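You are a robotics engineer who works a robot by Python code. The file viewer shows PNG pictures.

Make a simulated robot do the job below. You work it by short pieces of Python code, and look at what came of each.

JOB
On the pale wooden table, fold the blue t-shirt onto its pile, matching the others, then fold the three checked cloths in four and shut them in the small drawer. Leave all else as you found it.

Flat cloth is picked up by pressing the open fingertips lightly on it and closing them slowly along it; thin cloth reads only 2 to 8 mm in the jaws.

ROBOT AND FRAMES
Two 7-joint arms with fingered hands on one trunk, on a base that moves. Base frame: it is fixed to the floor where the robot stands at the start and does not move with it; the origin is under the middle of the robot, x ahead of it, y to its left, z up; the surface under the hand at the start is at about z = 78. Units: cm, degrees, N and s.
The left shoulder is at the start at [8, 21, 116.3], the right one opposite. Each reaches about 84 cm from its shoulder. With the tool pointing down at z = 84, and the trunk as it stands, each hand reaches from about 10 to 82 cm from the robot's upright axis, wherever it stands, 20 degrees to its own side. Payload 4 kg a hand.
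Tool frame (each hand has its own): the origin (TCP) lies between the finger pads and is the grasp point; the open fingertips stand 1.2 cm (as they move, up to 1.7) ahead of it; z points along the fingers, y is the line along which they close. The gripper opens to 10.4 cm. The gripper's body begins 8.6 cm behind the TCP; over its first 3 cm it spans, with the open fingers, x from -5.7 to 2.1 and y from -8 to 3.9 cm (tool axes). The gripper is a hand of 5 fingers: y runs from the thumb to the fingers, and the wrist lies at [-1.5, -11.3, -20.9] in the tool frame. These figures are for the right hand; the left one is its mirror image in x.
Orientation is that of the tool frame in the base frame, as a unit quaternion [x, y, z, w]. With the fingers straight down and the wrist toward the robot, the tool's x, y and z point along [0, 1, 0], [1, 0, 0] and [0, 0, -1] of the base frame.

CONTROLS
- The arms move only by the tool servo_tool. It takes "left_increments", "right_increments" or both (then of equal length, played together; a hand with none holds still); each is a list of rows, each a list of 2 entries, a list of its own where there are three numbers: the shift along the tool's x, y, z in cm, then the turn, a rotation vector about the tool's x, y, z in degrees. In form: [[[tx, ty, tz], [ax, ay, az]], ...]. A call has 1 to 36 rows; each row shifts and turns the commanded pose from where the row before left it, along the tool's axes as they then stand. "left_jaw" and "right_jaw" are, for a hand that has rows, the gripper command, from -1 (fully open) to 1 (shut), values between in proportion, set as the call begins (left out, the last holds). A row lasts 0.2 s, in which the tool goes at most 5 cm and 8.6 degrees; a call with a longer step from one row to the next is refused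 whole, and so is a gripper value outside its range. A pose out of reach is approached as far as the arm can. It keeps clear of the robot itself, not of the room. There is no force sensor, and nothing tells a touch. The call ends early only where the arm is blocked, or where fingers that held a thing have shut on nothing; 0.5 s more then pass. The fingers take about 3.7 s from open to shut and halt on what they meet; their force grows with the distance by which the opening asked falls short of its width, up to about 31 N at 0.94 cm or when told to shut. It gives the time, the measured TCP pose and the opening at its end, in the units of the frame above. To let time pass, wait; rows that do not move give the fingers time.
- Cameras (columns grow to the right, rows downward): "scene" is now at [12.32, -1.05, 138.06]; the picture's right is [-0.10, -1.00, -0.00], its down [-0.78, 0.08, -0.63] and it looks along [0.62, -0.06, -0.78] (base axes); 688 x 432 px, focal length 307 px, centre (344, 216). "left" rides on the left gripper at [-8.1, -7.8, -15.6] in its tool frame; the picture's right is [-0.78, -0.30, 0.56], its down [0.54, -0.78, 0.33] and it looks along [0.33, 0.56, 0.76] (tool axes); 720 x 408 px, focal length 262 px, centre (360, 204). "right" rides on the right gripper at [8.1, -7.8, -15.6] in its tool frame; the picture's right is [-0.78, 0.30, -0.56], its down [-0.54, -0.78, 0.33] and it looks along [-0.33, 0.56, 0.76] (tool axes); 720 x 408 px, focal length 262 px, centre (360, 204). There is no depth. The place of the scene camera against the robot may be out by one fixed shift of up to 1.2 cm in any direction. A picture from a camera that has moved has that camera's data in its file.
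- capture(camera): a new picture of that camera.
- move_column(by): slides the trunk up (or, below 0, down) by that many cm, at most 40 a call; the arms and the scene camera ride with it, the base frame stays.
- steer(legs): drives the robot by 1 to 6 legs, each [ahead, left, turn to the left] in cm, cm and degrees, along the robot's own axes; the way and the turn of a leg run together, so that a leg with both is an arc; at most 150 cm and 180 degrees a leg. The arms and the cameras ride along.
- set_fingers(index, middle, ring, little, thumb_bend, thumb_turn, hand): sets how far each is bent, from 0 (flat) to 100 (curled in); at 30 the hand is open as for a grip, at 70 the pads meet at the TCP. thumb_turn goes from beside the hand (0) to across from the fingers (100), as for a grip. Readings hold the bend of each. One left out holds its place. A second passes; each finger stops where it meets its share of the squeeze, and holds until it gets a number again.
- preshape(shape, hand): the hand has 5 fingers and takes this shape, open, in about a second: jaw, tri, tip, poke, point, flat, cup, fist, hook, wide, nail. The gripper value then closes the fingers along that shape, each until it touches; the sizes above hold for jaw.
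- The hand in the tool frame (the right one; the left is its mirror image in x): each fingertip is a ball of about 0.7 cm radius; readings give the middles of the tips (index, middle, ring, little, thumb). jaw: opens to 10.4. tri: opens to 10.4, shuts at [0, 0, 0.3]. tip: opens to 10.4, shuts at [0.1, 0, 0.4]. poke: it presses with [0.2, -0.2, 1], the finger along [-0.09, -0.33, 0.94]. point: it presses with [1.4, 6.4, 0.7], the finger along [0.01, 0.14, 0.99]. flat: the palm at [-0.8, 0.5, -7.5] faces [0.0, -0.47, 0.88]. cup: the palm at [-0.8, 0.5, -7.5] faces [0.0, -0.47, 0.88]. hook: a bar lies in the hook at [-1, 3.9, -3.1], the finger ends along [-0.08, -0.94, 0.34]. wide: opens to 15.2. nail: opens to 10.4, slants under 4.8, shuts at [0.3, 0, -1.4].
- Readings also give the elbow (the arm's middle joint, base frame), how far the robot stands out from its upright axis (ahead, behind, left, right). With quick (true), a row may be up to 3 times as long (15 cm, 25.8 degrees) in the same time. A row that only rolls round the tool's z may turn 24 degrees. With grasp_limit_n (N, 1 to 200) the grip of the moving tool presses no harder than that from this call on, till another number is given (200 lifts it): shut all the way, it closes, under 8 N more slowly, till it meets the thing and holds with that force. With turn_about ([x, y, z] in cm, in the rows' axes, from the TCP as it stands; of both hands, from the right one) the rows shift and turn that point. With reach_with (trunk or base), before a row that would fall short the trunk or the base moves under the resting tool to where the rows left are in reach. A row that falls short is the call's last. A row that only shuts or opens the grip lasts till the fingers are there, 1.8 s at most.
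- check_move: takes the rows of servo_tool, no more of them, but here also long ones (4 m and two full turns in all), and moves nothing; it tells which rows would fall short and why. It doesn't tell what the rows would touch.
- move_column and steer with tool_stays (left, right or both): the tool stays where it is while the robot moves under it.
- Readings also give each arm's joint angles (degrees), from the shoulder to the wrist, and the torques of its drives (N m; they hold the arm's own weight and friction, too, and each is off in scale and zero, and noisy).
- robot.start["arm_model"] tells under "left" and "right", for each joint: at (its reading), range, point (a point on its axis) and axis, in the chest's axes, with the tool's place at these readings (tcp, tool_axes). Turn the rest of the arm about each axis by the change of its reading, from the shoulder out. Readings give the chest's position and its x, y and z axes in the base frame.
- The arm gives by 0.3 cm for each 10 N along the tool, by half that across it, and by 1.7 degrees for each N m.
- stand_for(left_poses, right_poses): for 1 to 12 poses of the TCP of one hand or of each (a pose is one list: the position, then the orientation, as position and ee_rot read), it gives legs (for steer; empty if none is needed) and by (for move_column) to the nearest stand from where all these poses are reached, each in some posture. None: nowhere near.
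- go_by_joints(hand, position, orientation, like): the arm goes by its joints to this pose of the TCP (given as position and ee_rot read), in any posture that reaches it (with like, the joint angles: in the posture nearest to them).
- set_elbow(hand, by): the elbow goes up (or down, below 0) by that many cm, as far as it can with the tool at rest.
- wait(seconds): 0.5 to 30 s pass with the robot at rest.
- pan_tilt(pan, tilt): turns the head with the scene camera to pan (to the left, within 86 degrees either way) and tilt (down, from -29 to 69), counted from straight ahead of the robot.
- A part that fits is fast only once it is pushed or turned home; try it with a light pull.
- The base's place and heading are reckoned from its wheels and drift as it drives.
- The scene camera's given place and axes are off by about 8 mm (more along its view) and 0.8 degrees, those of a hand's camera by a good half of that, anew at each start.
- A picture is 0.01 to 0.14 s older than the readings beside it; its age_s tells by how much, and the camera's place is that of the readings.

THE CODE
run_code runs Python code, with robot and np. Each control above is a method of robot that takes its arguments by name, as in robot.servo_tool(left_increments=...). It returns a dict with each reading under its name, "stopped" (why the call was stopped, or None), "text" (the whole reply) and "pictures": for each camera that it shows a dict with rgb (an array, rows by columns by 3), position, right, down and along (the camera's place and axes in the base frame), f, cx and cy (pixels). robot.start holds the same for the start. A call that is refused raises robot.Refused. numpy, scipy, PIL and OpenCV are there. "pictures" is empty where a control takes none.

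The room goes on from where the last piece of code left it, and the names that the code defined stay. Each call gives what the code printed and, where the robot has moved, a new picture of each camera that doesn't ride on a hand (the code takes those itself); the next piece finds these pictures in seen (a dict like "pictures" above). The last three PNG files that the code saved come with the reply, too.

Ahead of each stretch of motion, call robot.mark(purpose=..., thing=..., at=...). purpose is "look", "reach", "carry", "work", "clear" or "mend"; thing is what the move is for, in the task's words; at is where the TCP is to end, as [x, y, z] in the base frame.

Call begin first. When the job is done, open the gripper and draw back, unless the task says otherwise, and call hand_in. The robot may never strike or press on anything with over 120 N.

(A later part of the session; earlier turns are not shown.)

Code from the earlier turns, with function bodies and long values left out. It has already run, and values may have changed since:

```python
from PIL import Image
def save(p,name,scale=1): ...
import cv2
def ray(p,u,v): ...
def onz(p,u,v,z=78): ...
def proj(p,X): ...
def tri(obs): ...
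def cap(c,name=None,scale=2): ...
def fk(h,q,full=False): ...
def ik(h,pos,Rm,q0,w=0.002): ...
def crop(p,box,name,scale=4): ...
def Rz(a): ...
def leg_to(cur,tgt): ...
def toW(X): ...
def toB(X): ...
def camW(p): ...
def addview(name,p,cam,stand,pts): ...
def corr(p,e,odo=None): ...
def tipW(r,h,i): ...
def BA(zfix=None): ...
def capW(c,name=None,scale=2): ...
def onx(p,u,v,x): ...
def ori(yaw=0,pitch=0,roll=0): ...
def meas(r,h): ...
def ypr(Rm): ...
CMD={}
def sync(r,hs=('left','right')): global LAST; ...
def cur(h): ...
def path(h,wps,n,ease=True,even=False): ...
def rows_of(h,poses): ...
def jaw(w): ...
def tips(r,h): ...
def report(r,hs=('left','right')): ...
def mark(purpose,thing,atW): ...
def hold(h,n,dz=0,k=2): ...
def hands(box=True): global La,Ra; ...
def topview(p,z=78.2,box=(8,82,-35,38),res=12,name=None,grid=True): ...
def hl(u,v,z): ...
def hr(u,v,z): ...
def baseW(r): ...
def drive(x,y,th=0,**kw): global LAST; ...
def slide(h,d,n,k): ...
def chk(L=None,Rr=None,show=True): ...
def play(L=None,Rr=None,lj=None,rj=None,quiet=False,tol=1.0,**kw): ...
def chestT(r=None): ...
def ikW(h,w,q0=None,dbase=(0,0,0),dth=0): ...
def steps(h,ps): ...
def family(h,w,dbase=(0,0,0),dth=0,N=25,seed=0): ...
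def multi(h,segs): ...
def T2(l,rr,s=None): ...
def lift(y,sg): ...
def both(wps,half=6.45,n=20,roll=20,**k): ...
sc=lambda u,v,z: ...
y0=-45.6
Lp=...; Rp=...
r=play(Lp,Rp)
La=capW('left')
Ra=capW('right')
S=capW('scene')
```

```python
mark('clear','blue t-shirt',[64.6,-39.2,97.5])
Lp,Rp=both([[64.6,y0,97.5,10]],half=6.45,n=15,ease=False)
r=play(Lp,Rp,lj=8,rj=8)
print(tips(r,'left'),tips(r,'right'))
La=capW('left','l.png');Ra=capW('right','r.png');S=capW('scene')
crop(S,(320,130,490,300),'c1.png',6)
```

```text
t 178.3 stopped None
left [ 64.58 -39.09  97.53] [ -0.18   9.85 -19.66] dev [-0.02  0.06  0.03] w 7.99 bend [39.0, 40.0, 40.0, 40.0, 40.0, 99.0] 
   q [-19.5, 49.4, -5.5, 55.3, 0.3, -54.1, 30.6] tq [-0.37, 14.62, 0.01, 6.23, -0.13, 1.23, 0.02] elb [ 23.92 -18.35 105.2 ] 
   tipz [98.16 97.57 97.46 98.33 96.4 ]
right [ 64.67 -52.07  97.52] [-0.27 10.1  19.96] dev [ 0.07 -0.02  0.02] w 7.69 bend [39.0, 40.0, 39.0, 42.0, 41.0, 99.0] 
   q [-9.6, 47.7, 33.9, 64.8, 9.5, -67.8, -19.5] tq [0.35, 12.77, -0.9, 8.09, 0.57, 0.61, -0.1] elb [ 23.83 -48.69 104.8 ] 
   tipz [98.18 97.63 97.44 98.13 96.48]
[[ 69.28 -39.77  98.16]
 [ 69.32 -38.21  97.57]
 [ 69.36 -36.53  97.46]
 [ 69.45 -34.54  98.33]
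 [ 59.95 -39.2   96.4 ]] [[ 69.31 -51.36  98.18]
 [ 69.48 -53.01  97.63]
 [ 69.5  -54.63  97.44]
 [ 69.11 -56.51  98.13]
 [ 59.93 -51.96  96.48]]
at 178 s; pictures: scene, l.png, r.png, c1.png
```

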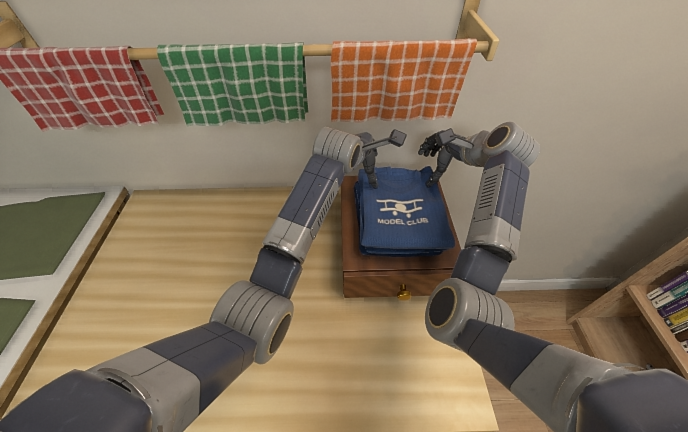

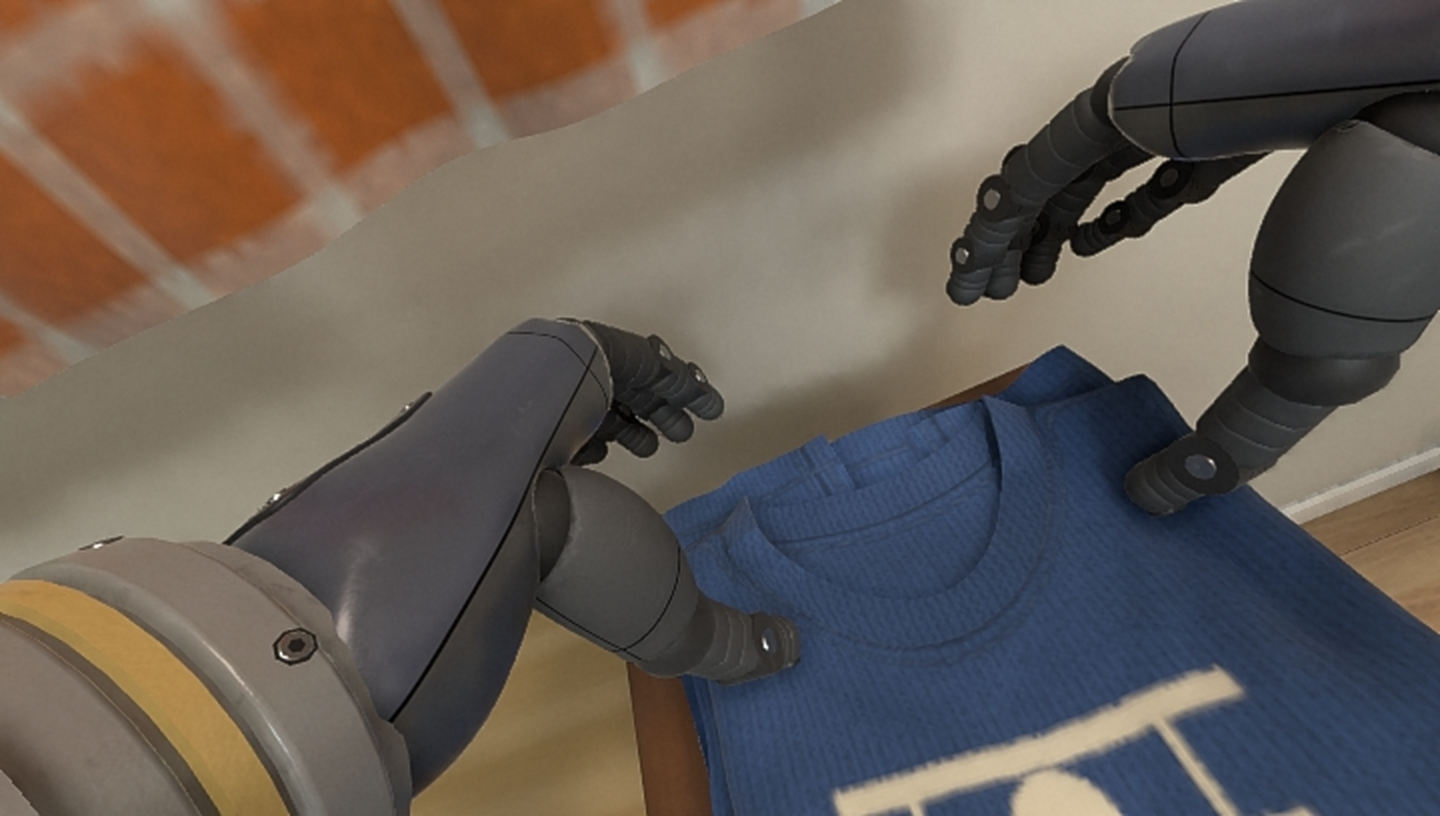

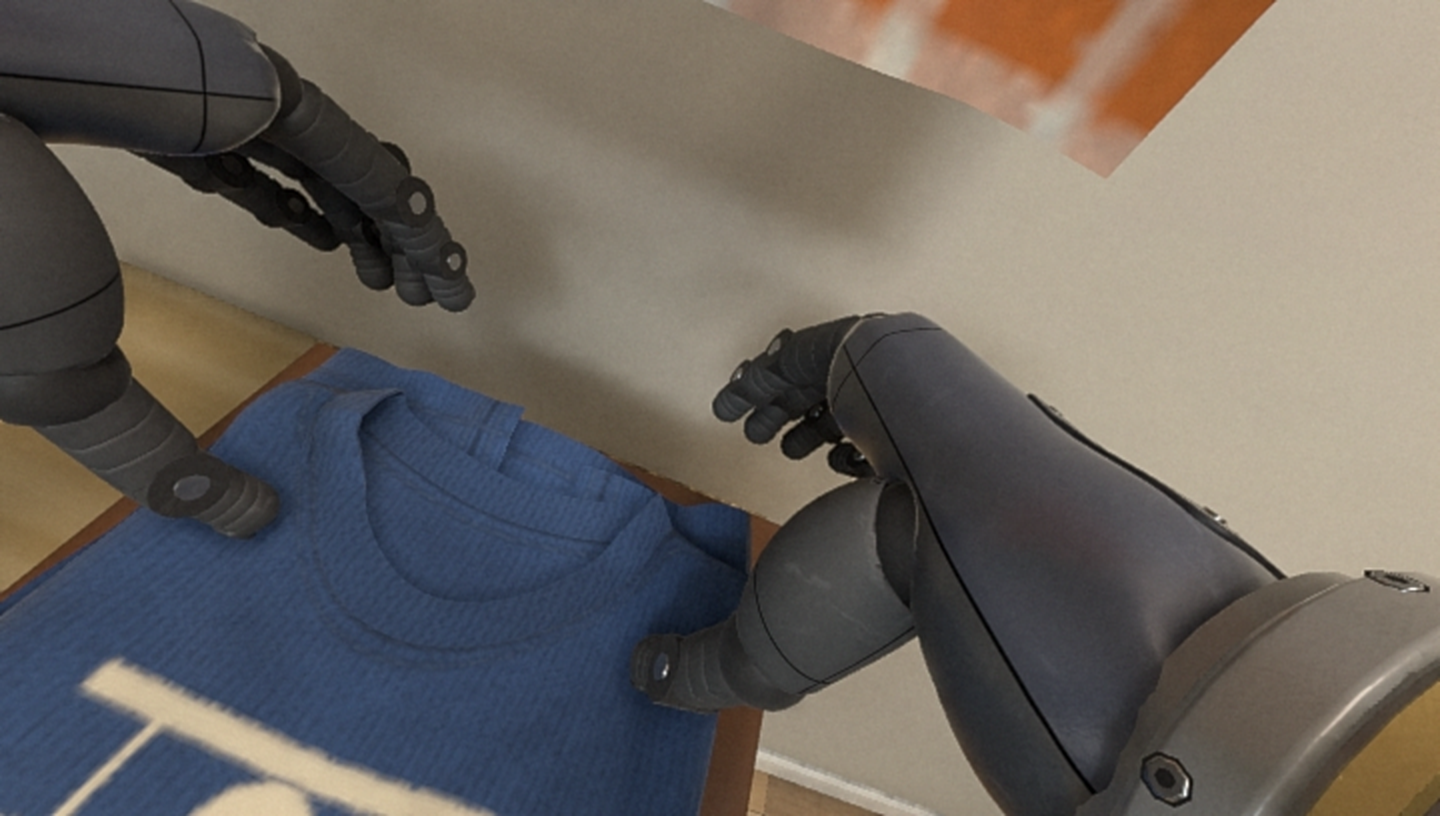

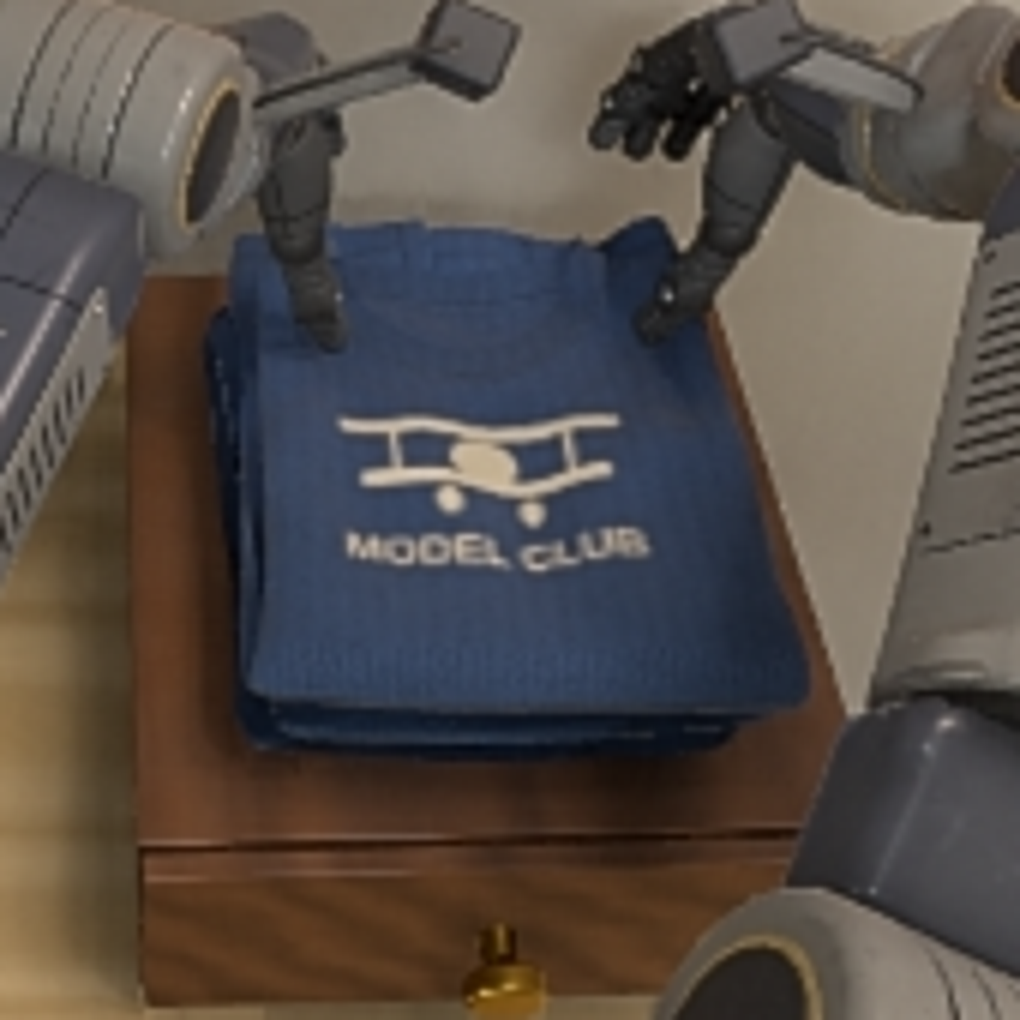

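```python
Lp,Rp=both([[64,y0,100.5,16],[60,y0,103,24],[55,y0,104,28]],half=6.45,n=9)
r=play(Lp,Rp,quiet=True)
Lq=capW('left');Rq=capW('right')
r=drive(-16,-31,0);report(r)
La=capW('left','l.png');Ra=capW('right','r.png');S=capW('scene','s.png')
```

```text
base [-16.11 -31.22   0.  ] None
t 182.4 stopped None
left [ 43.48 -37.46 103.98] [  0.7   28.11 -20.11] dev [0. 0. 0.] w 7.99 bend [39.0, 40.0, 40.0, 40.0, 40.0, 99.0] 
   q [-23.8, 28.6, -9.0, 91.8, -15.3, -54.8, 38.0] tq [0.12, 10.91, 0.52, 5.45, -0.24, 1.38, -0.04] elb [  3.57 -14.84  98.9 ] 
   tipz [106.06 105.49 105.39 106.23 101.46]
right [ 43.63 -50.41 104.03] [ 0.67 28.2  19.85] dev [0. 0. 0.] w 7.69 bend [39.0, 40.0, 39.0, 42.0, 41.0, 99.0] 
   q [-18.9, 26.6, 39.6, 101.2, 25.8, -68.6, -22.4] tq [1.21, 8.95, -0.81, 7.16, 0.56, 0.81, -0.13] elb [  2.85 -46.87  98.7 ] 
   tipz [106.1  105.63 105.46 106.   101.57]
at 182 s; pictures: scene, l.png, r.png, s.png
```

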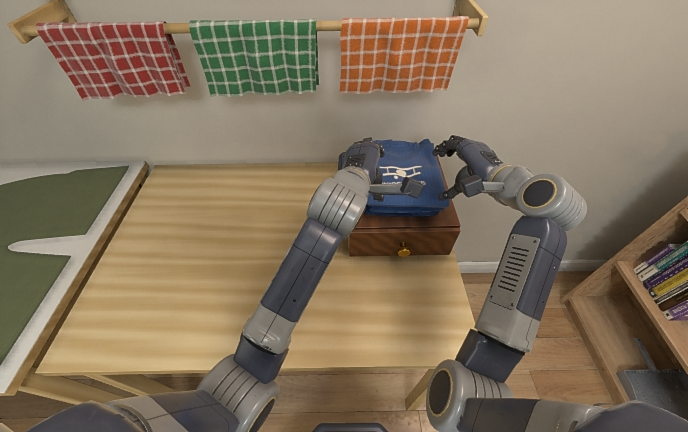

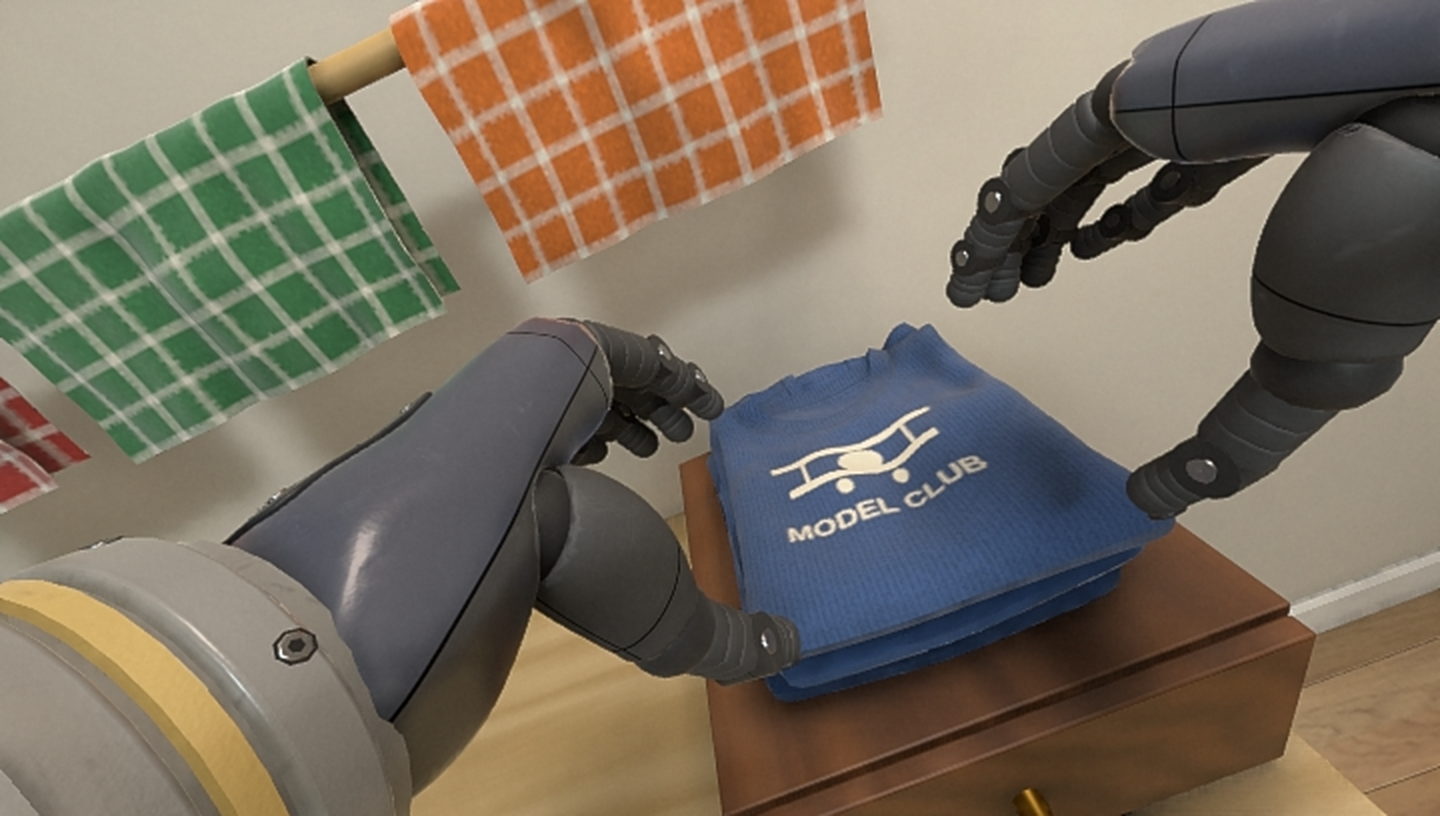

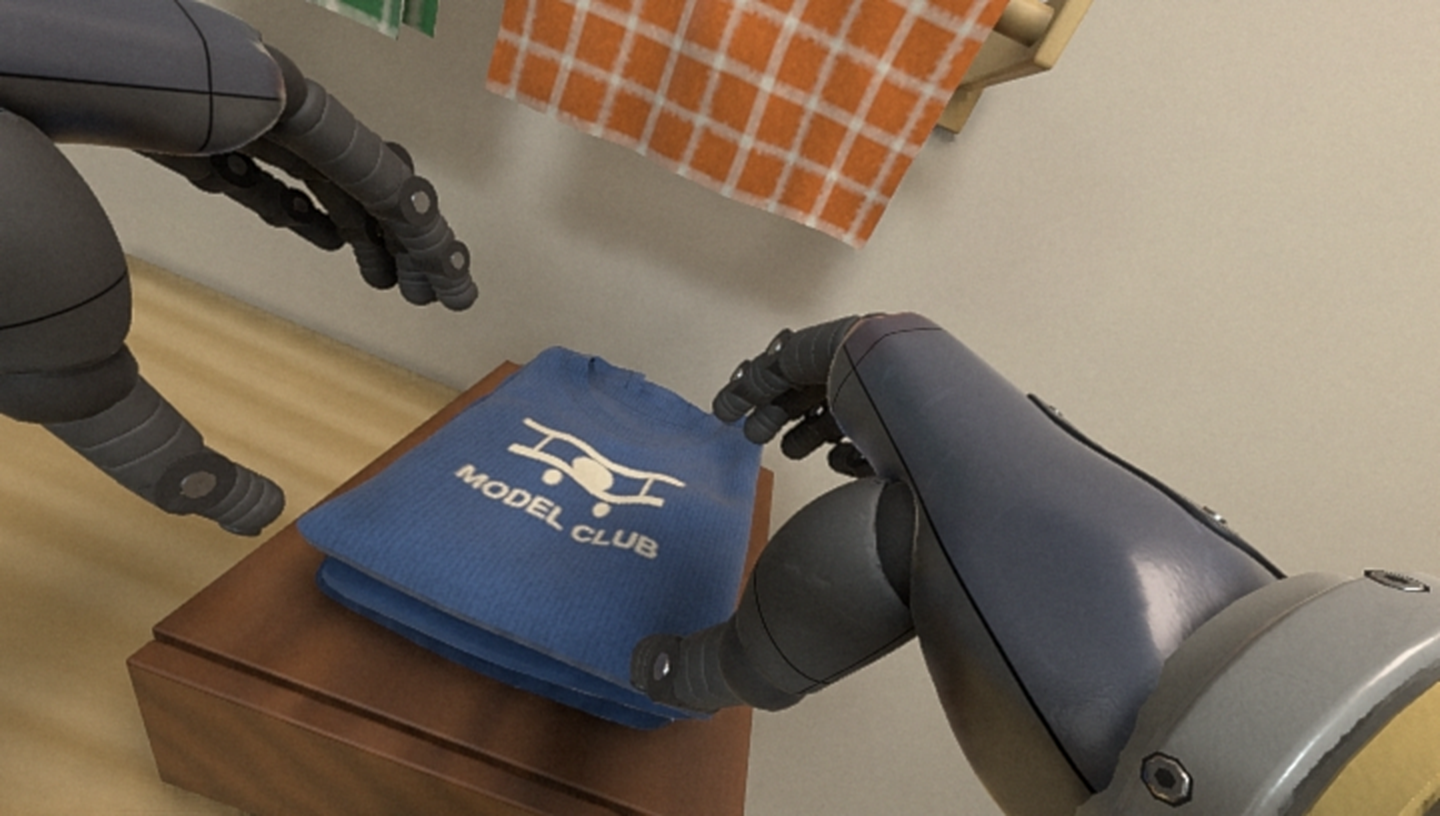

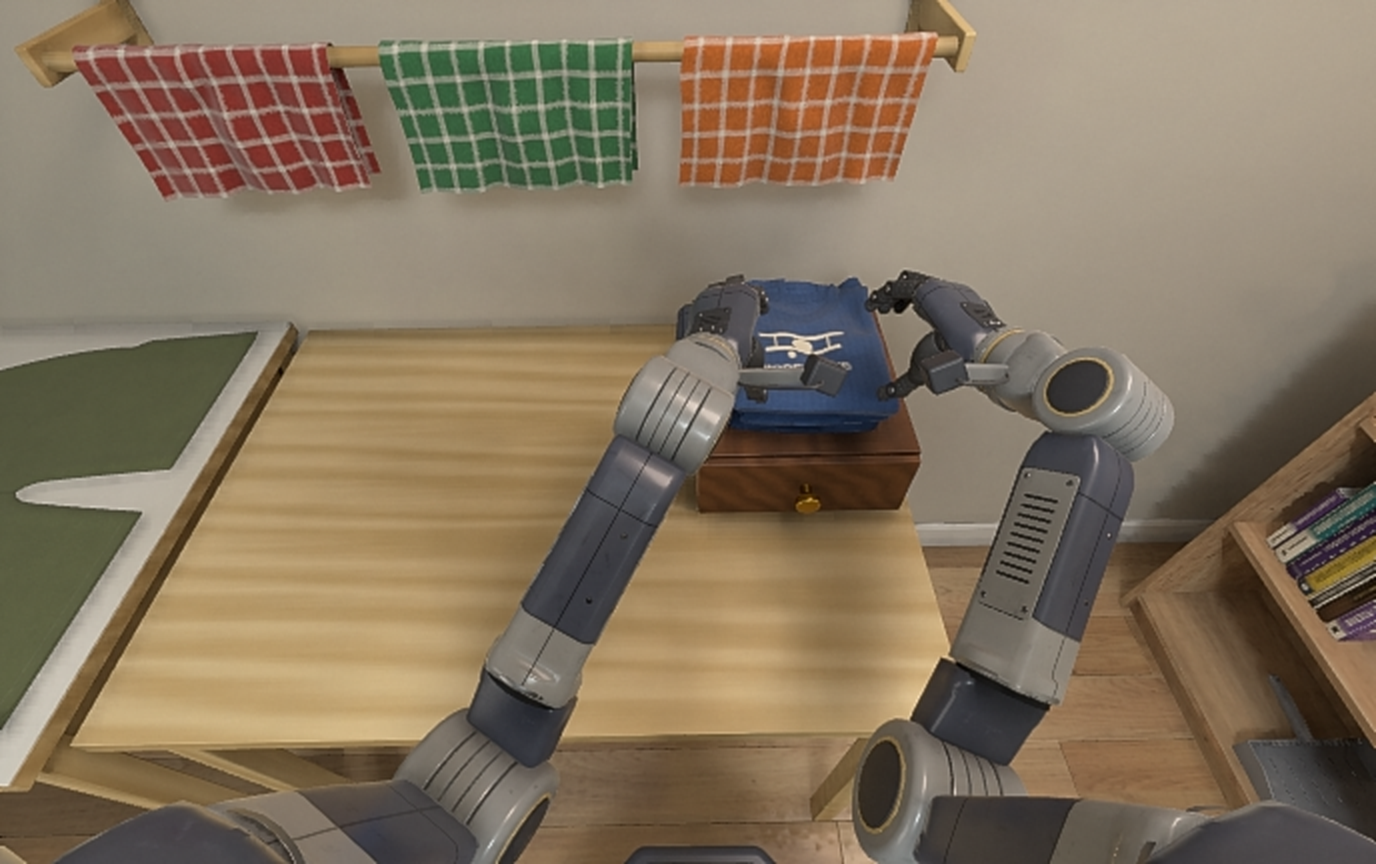

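```python
crop(S,(380,225,430,270),'c1.png',16)
print('stem base',tri([(La,1027/2,797/2),(S,805/2,489/2)]), onx(La,1027/2,797/2,39.9))
print('box',onz(Ra,127/2,661/2,88.8),onz(La,1315/2,634/2,88.8),onz(Ra,162/2,780/2,78.9),onz(La,1286/2,754/2,78.9))
kn=np.array([37.4,-44.9,83.8])
pre=[[38,-50,99,25,20,0],[32,-46,89,70,5,-40],[31,kn[1],86.5,90,0,-60]]
chk(None,multi('right',[(pre,16),([[*kn,90,0,-60]],4),([[kn[0]-23,kn[1],kn[2],90,0,-60]],10),([[kn[0]-26,kn[1],kn[2]+5,90,0,-60]],3)]))
```

```text
stem base (array([ 40.22, -44.92,  83.12]), [array([ 0.99, -0.1 ]), array([-0.36, -0.05])]) [ 39.9  -44.69  84.06]
box [ 39.74 -31.36  88.8 ] [ 40.11 -57.94  88.8 ] [ 39.62 -31.59  78.9 ] [ 39.93 -57.91  78.9 ]
every row is in reach
at 182 s; pictures: scene, c1.png
```

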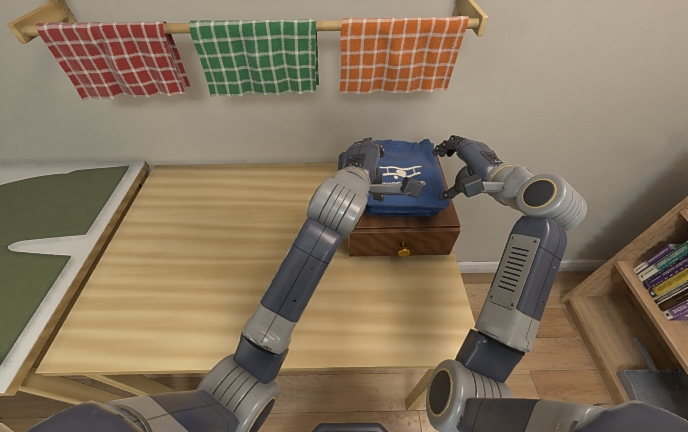

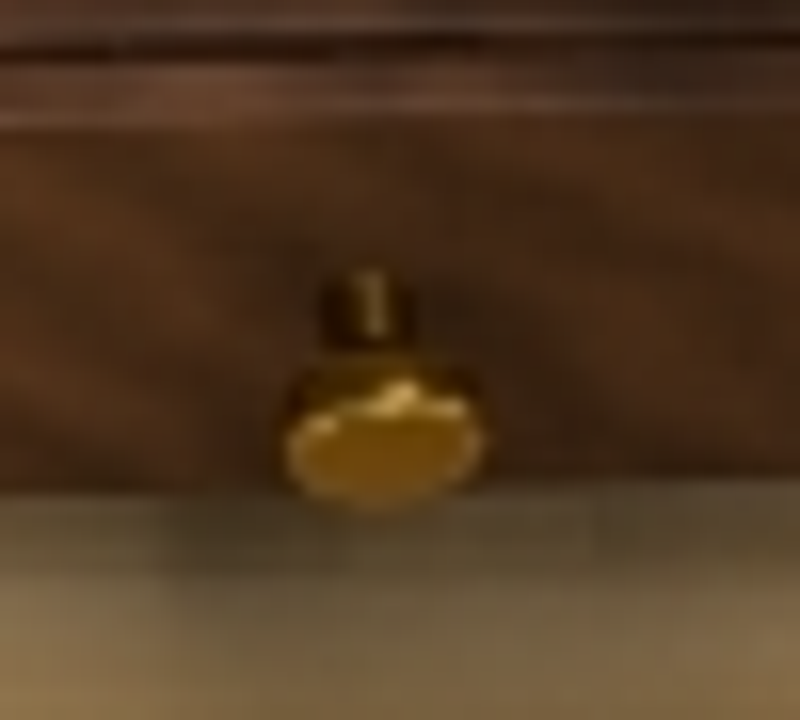

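```python
mark('reach','knob of the small drawer',[37.3,-44.8,83.8])
Rp=path('right',[[37.5,-50,99,25,20,0],[32,-46,89.5,70,5,-40],[32,-44.8,86.3,90,0,-60]],20)
Lp=path('left',[[44,-32,110,0,32,-15],[46,-29,119,0,38,-12]],20)
print(steps('right',Rp))
r=play(Lp,Rp,lj=5.5,rj=6)
Ra=capW('right','r.png');La=capW('left','l.png');S=capW('scene')
```

```text
(np.float64(1.7), np.float64(7.6))
t 187.0 stopped None
left [ 45.96 -28.94 118.96] [  0.01  37.72 -12.26] dev [-0.04  0.06 -0.04] w 5.51 bend [48.0, 49.0, 49.0, 49.0, 49.0, 100.0] 
   q [-16.1, 42.7, -7.3, 101.1, -10.6, -69.3, 21.5] tq [-0.77, 11.99, 0.11, 4.0, -0.27, 1.34, 0.07] elb [ 10.11 -14.95 102.8 ] 
   tipz [120.89 120.57 120.77 121.53 116.56]
right [ 31.98 -44.78  86.25] [ 89.99   0.17 -60.07] dev [-0.02  0.02 -0.05] w 5.87 bend [47.0, 47.0, 47.0, 48.0, 49.0, 100.0] 
   q [-23.5, -11.4, 27.7, 98.0, 65.5, -48.6, -141.7] tq [0.9, 2.92, 0.73, 8.96, 0.66, 0.27, 0.03] elb [-15.57 -54.19  97.2 ] 
   tipz [85.54 87.   88.64 90.44 86.17]
at 187 s; pictures: scene, r.png, l.png
```

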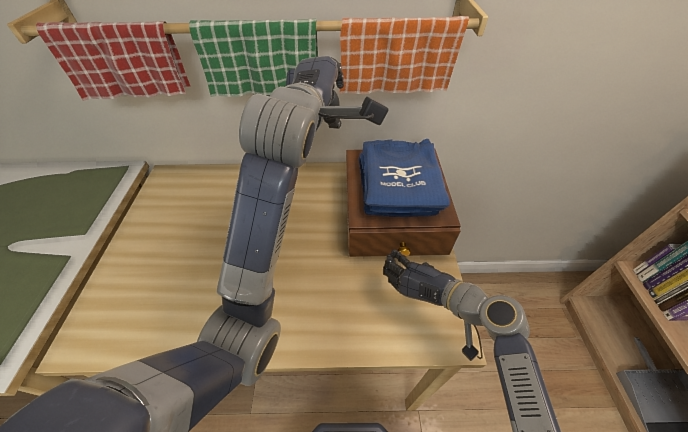

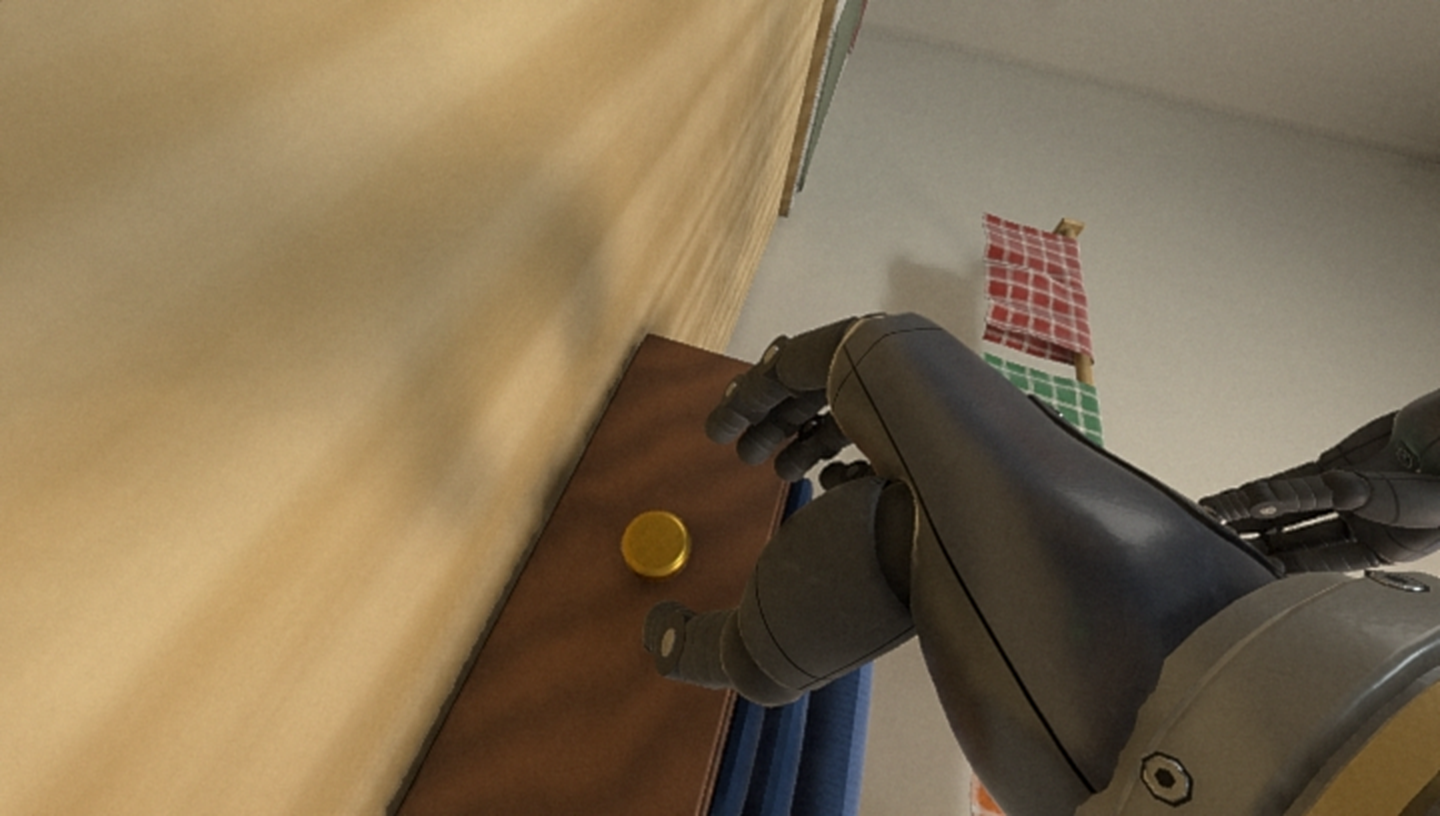

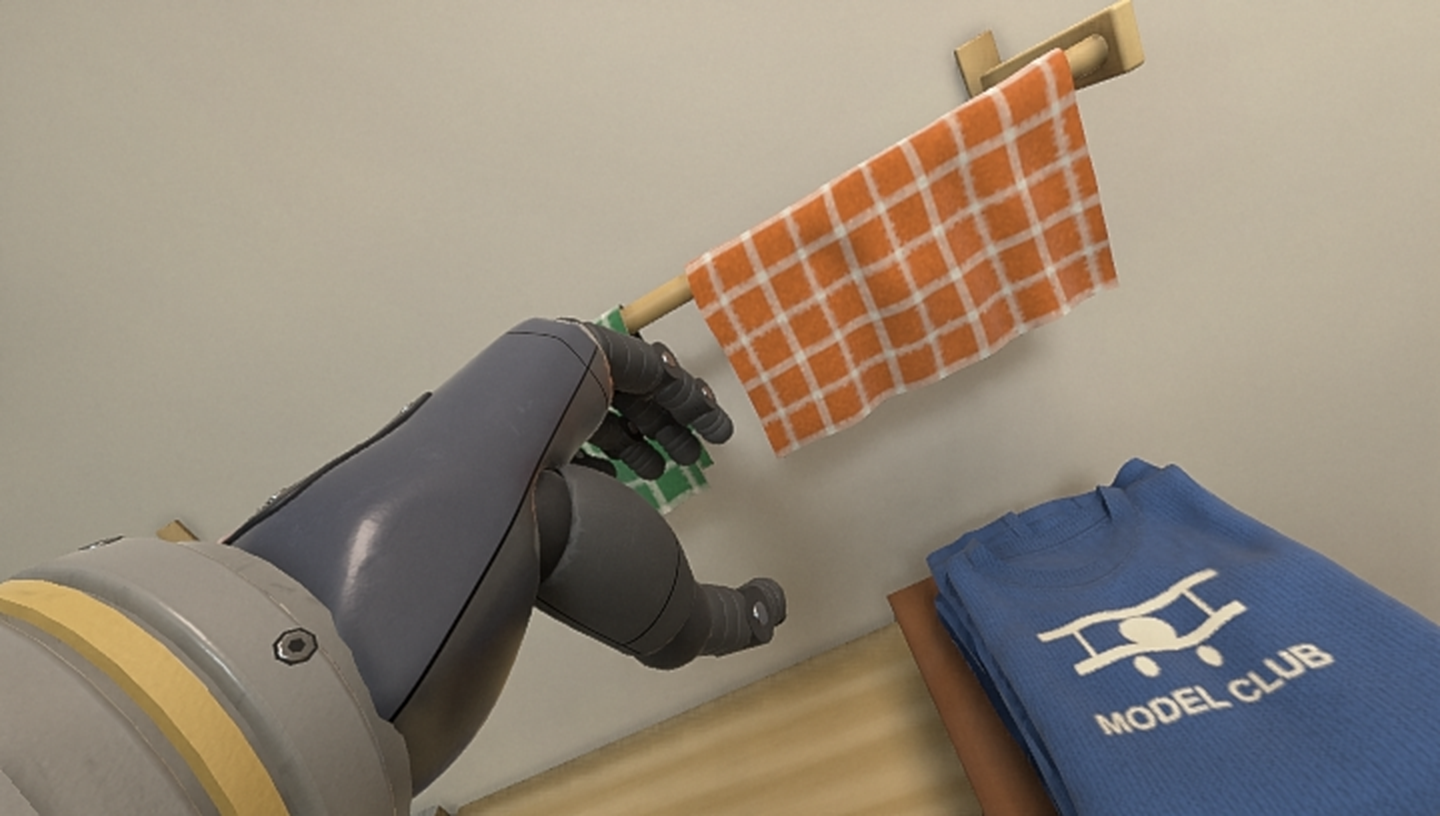

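```python
K,res=tri([(Ra,654/2,544/2),(S,380+384/16,225+455/16)]);print(K,res)
print('dia',np.linalg.norm(onx(Ra,654/2,511/2,K[0])-onx(Ra,654/2,577/2,K[0])))
print('panel bottom',onx(Ra,650/2,334/2,39.75),onx(Ra,400/2,810/2,39.9))
```

```text
[ 36.93 -44.8   84.02] [array([0.03, 0.51]), array([-0.15,  0.09])]
dia 2.9422459853155805
panel bottom [ 39.75 -31.26  78.62] [ 39.9  -56.21  78.36]
at 187 s; pictures: none, as the robot has not moved
```

```python
r=play(None,path('right',[[37.35,-44.8,84.05,90,0,-60]],7),rj=5)
r=play(None,hold('right',7),rj=0,grasp_limit_n=20)
print(tips(r,'right'))
Ra=capW('right','r.png')
```

```text
t 188.9 stopped None
right [ 37.36 -44.81  84.02] [ 90.05   0.14 -59.99] dev [ 0.01 -0.01 -0.03] w 4.88 bend [50.0, 51.0, 51.0, 51.0, 52.0, 100.0] 
   q [-21.9, 0.4, 30.5, 85.1, 63.3, -51.5, -147.2] tq [1.21, 5.11, 0.56, 8.54, 0.8, 0.15, -0.07] elb [ -9.92 -51.6   96.2 ] 
   tipz [83.32 84.81 86.39 88.15 83.91]
t 192.2 stopped None
right [ 37.36 -44.85  84.01] [ 89.92   0.13 -59.88] dev [ 0.01 -0.05 -0.04] w 2.01 bend [61.0, 63.0, 66.0, 66.0, 62.0, 100.0] 
   q [-21.9, 0.3, 30.4, 85.3, 63.2, -51.4, -147.0] tq [-0.64, 5.35, -0.24, 10.63, 1.13, 0.1, -0.05] elb [-10.   -51.54  96.2 ] 
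   tipz [83.32 84.81 86.35 88.32 83.89]
[[ 37.44 -43.02  83.32]
 [ 38.2  -43.2   84.81]
 [ 38.73 -43.57  86.35]
 [ 38.46 -43.41  88.32]
 [ 37.7  -46.6   83.89]]
at 192 s; pictures: scene, r.png
```

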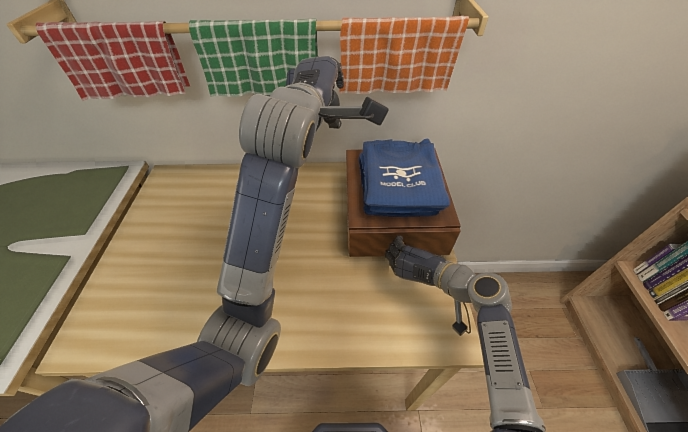

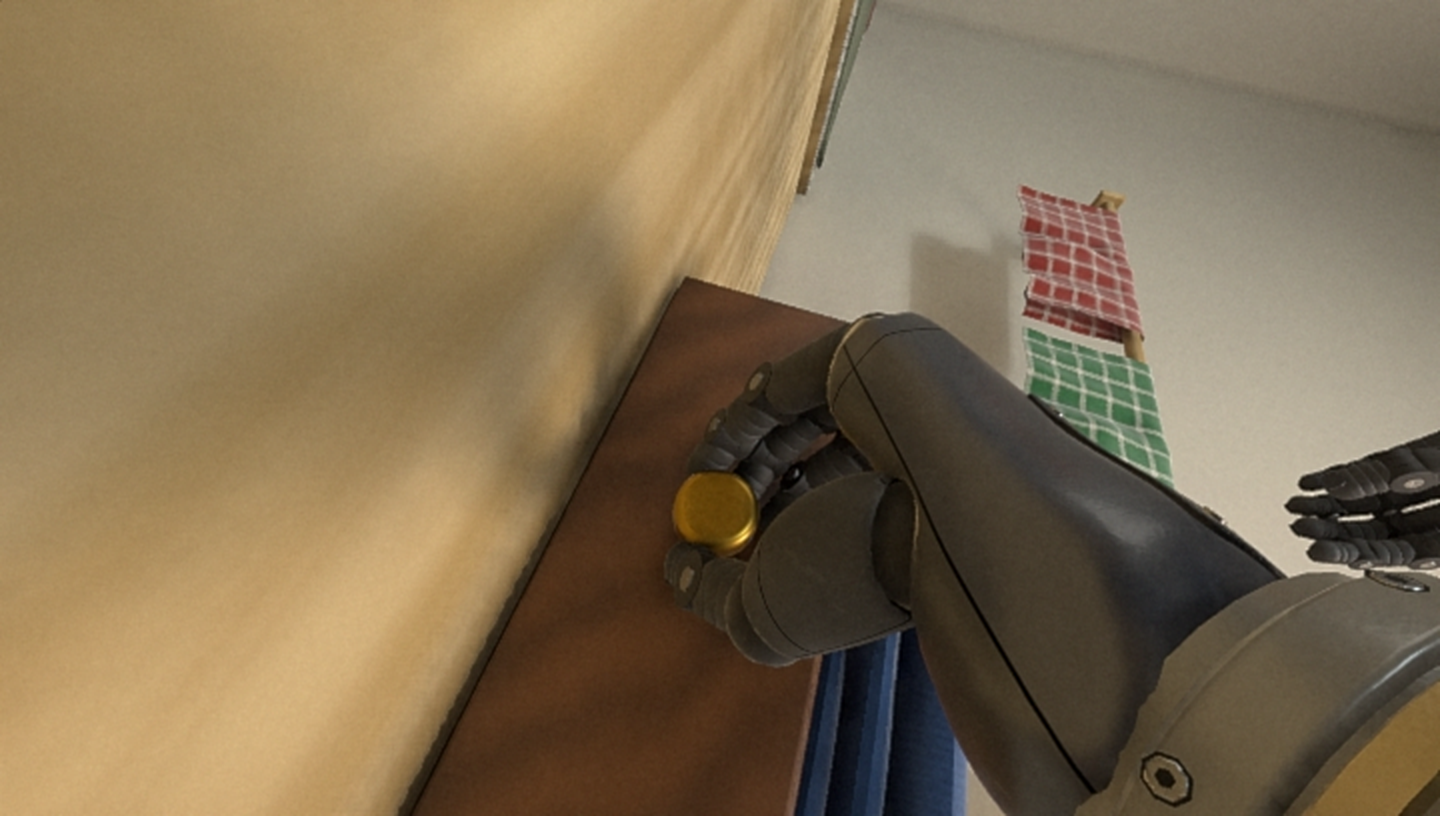

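```python
mark('work','small drawer, pull it open',[16,-45,84])
r=play(None,path('right',[[21.35,-44.93,84.05,90,0,-60]],16))
La=capW('left','l.png');S=capW('scene')
crop(S,(320,180,500,360),'c1.png',6)
```

```text
t 195.6 stopped None
right [ 21.37 -44.96  84.02] [ 89.96   0.19 -60.01] dev [ 0.02 -0.03 -0.03] w 1.95 bend [62.0, 63.0, 66.0, 66.0, 62.0, 100.0] 
   q [-22.2, -34.2, 18.7, 106.0, 83.5, -35.9, -156.7] tq [-0.28, -0.97, -0.34, 11.14, 1.05, -0.37, -0.12] elb [-25.49 -58.3  102.4 ] 
   tipz [83.17 84.76 86.37 88.34 83.77]
at 196 s; pictures: scene, l.png, c1.png
```

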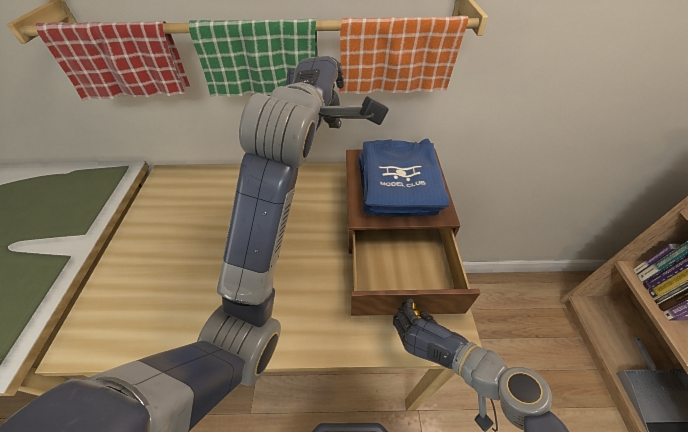

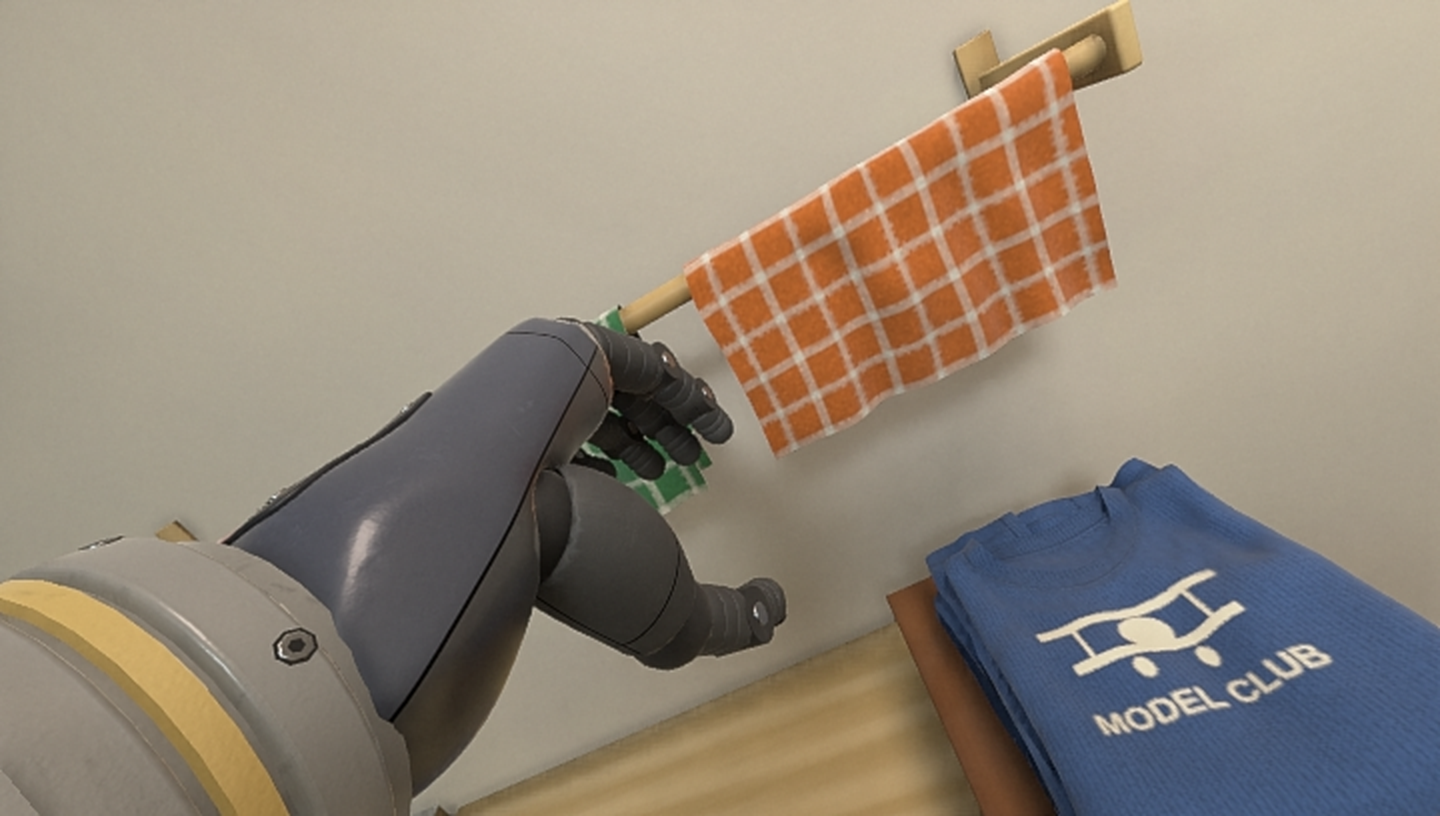

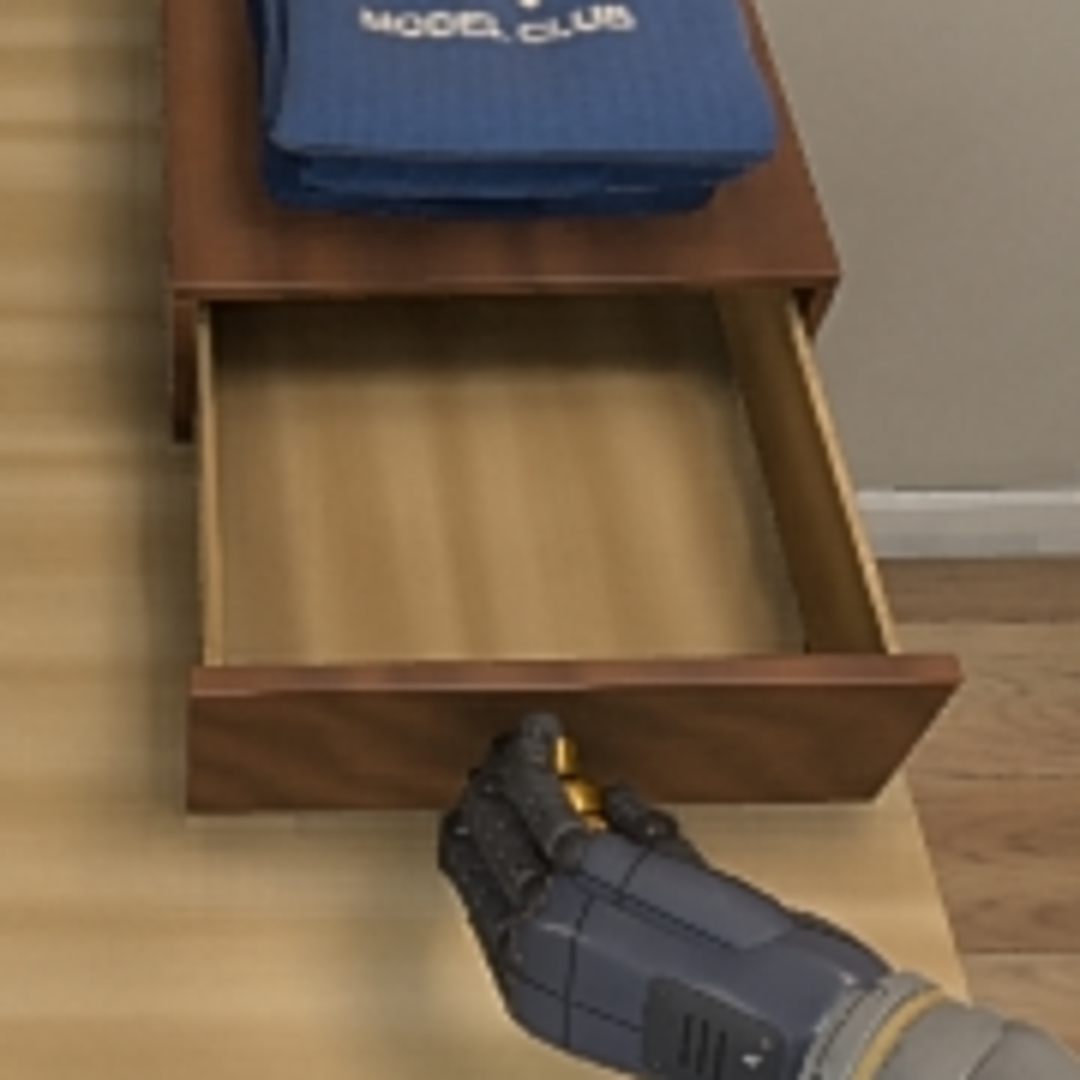

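```python
ref=La['rgb'].astype(float)[285:330,435:470].mean(2)
for x in (18.85,17.0,15.5,14.35):
    r=play(None,path('right',[[x,-44.8-0.008*(37.35-x),84.05,90,0,-60]],3,ease=False),quiet=True)
    dv=meas(r,'right')[0]-CMD['right'][0]
    im=capW('left')['rgb'].astype(float)[285:330,435:470].mean(2)
    sh=cv2.phaseCorrelate(ref,im)[0]
    print(x,dv,r['right_joint torques'],r['right_grip_width'],r['right_joint angles'],np.round(sh,2))
    if dv[0]>0.12 or np.hypot(*sh)>1.5: break
S=capW('scene');crop(S,(320,180,510,370),'c1.png',5);Ra=capW('right','r.png')
```

```text
18.85 [ 0.   -0.04 -0.03] [-0.38, -1.67, 0.09, 11.88, 0.94, -0.48, -0.09] 1.95 [-20.0, -39.1, 16.2, 108.0, 87.7, -34.9, -161.9] [-0.14  0.84]
17.0 [ 0.01 -0.04 -0.04] [-0.06, -2.6, -0.27, 10.43, 0.87, -0.65, -0.08] 1.95 [-17.8, -42.5, 14.4, 109.0, 91.2, -34.8, -166.8] [-0.07  0.73]
15.5 [ 0.04 -0.03 -0.04] [-0.04, -3.35, -0.32, 10.02, 0.83, -0.75, -0.08] 1.95 [-16.0, -45.2, 13.1, 109.7, 93.8, -35.2, -170.6] [-0.1   0.93]
14.35 [ 0.86 -0.02 -0.07] [-1.55, -8.71, -0.91, 7.29, 0.3, -1.85, 0.19] 1.91 [-7.7, -45.3, 11.1, 109.6, 91.6, -40.4, -173.0] [0.73 1.18]
at 200 s; pictures: scene, c1.png, r.png
```

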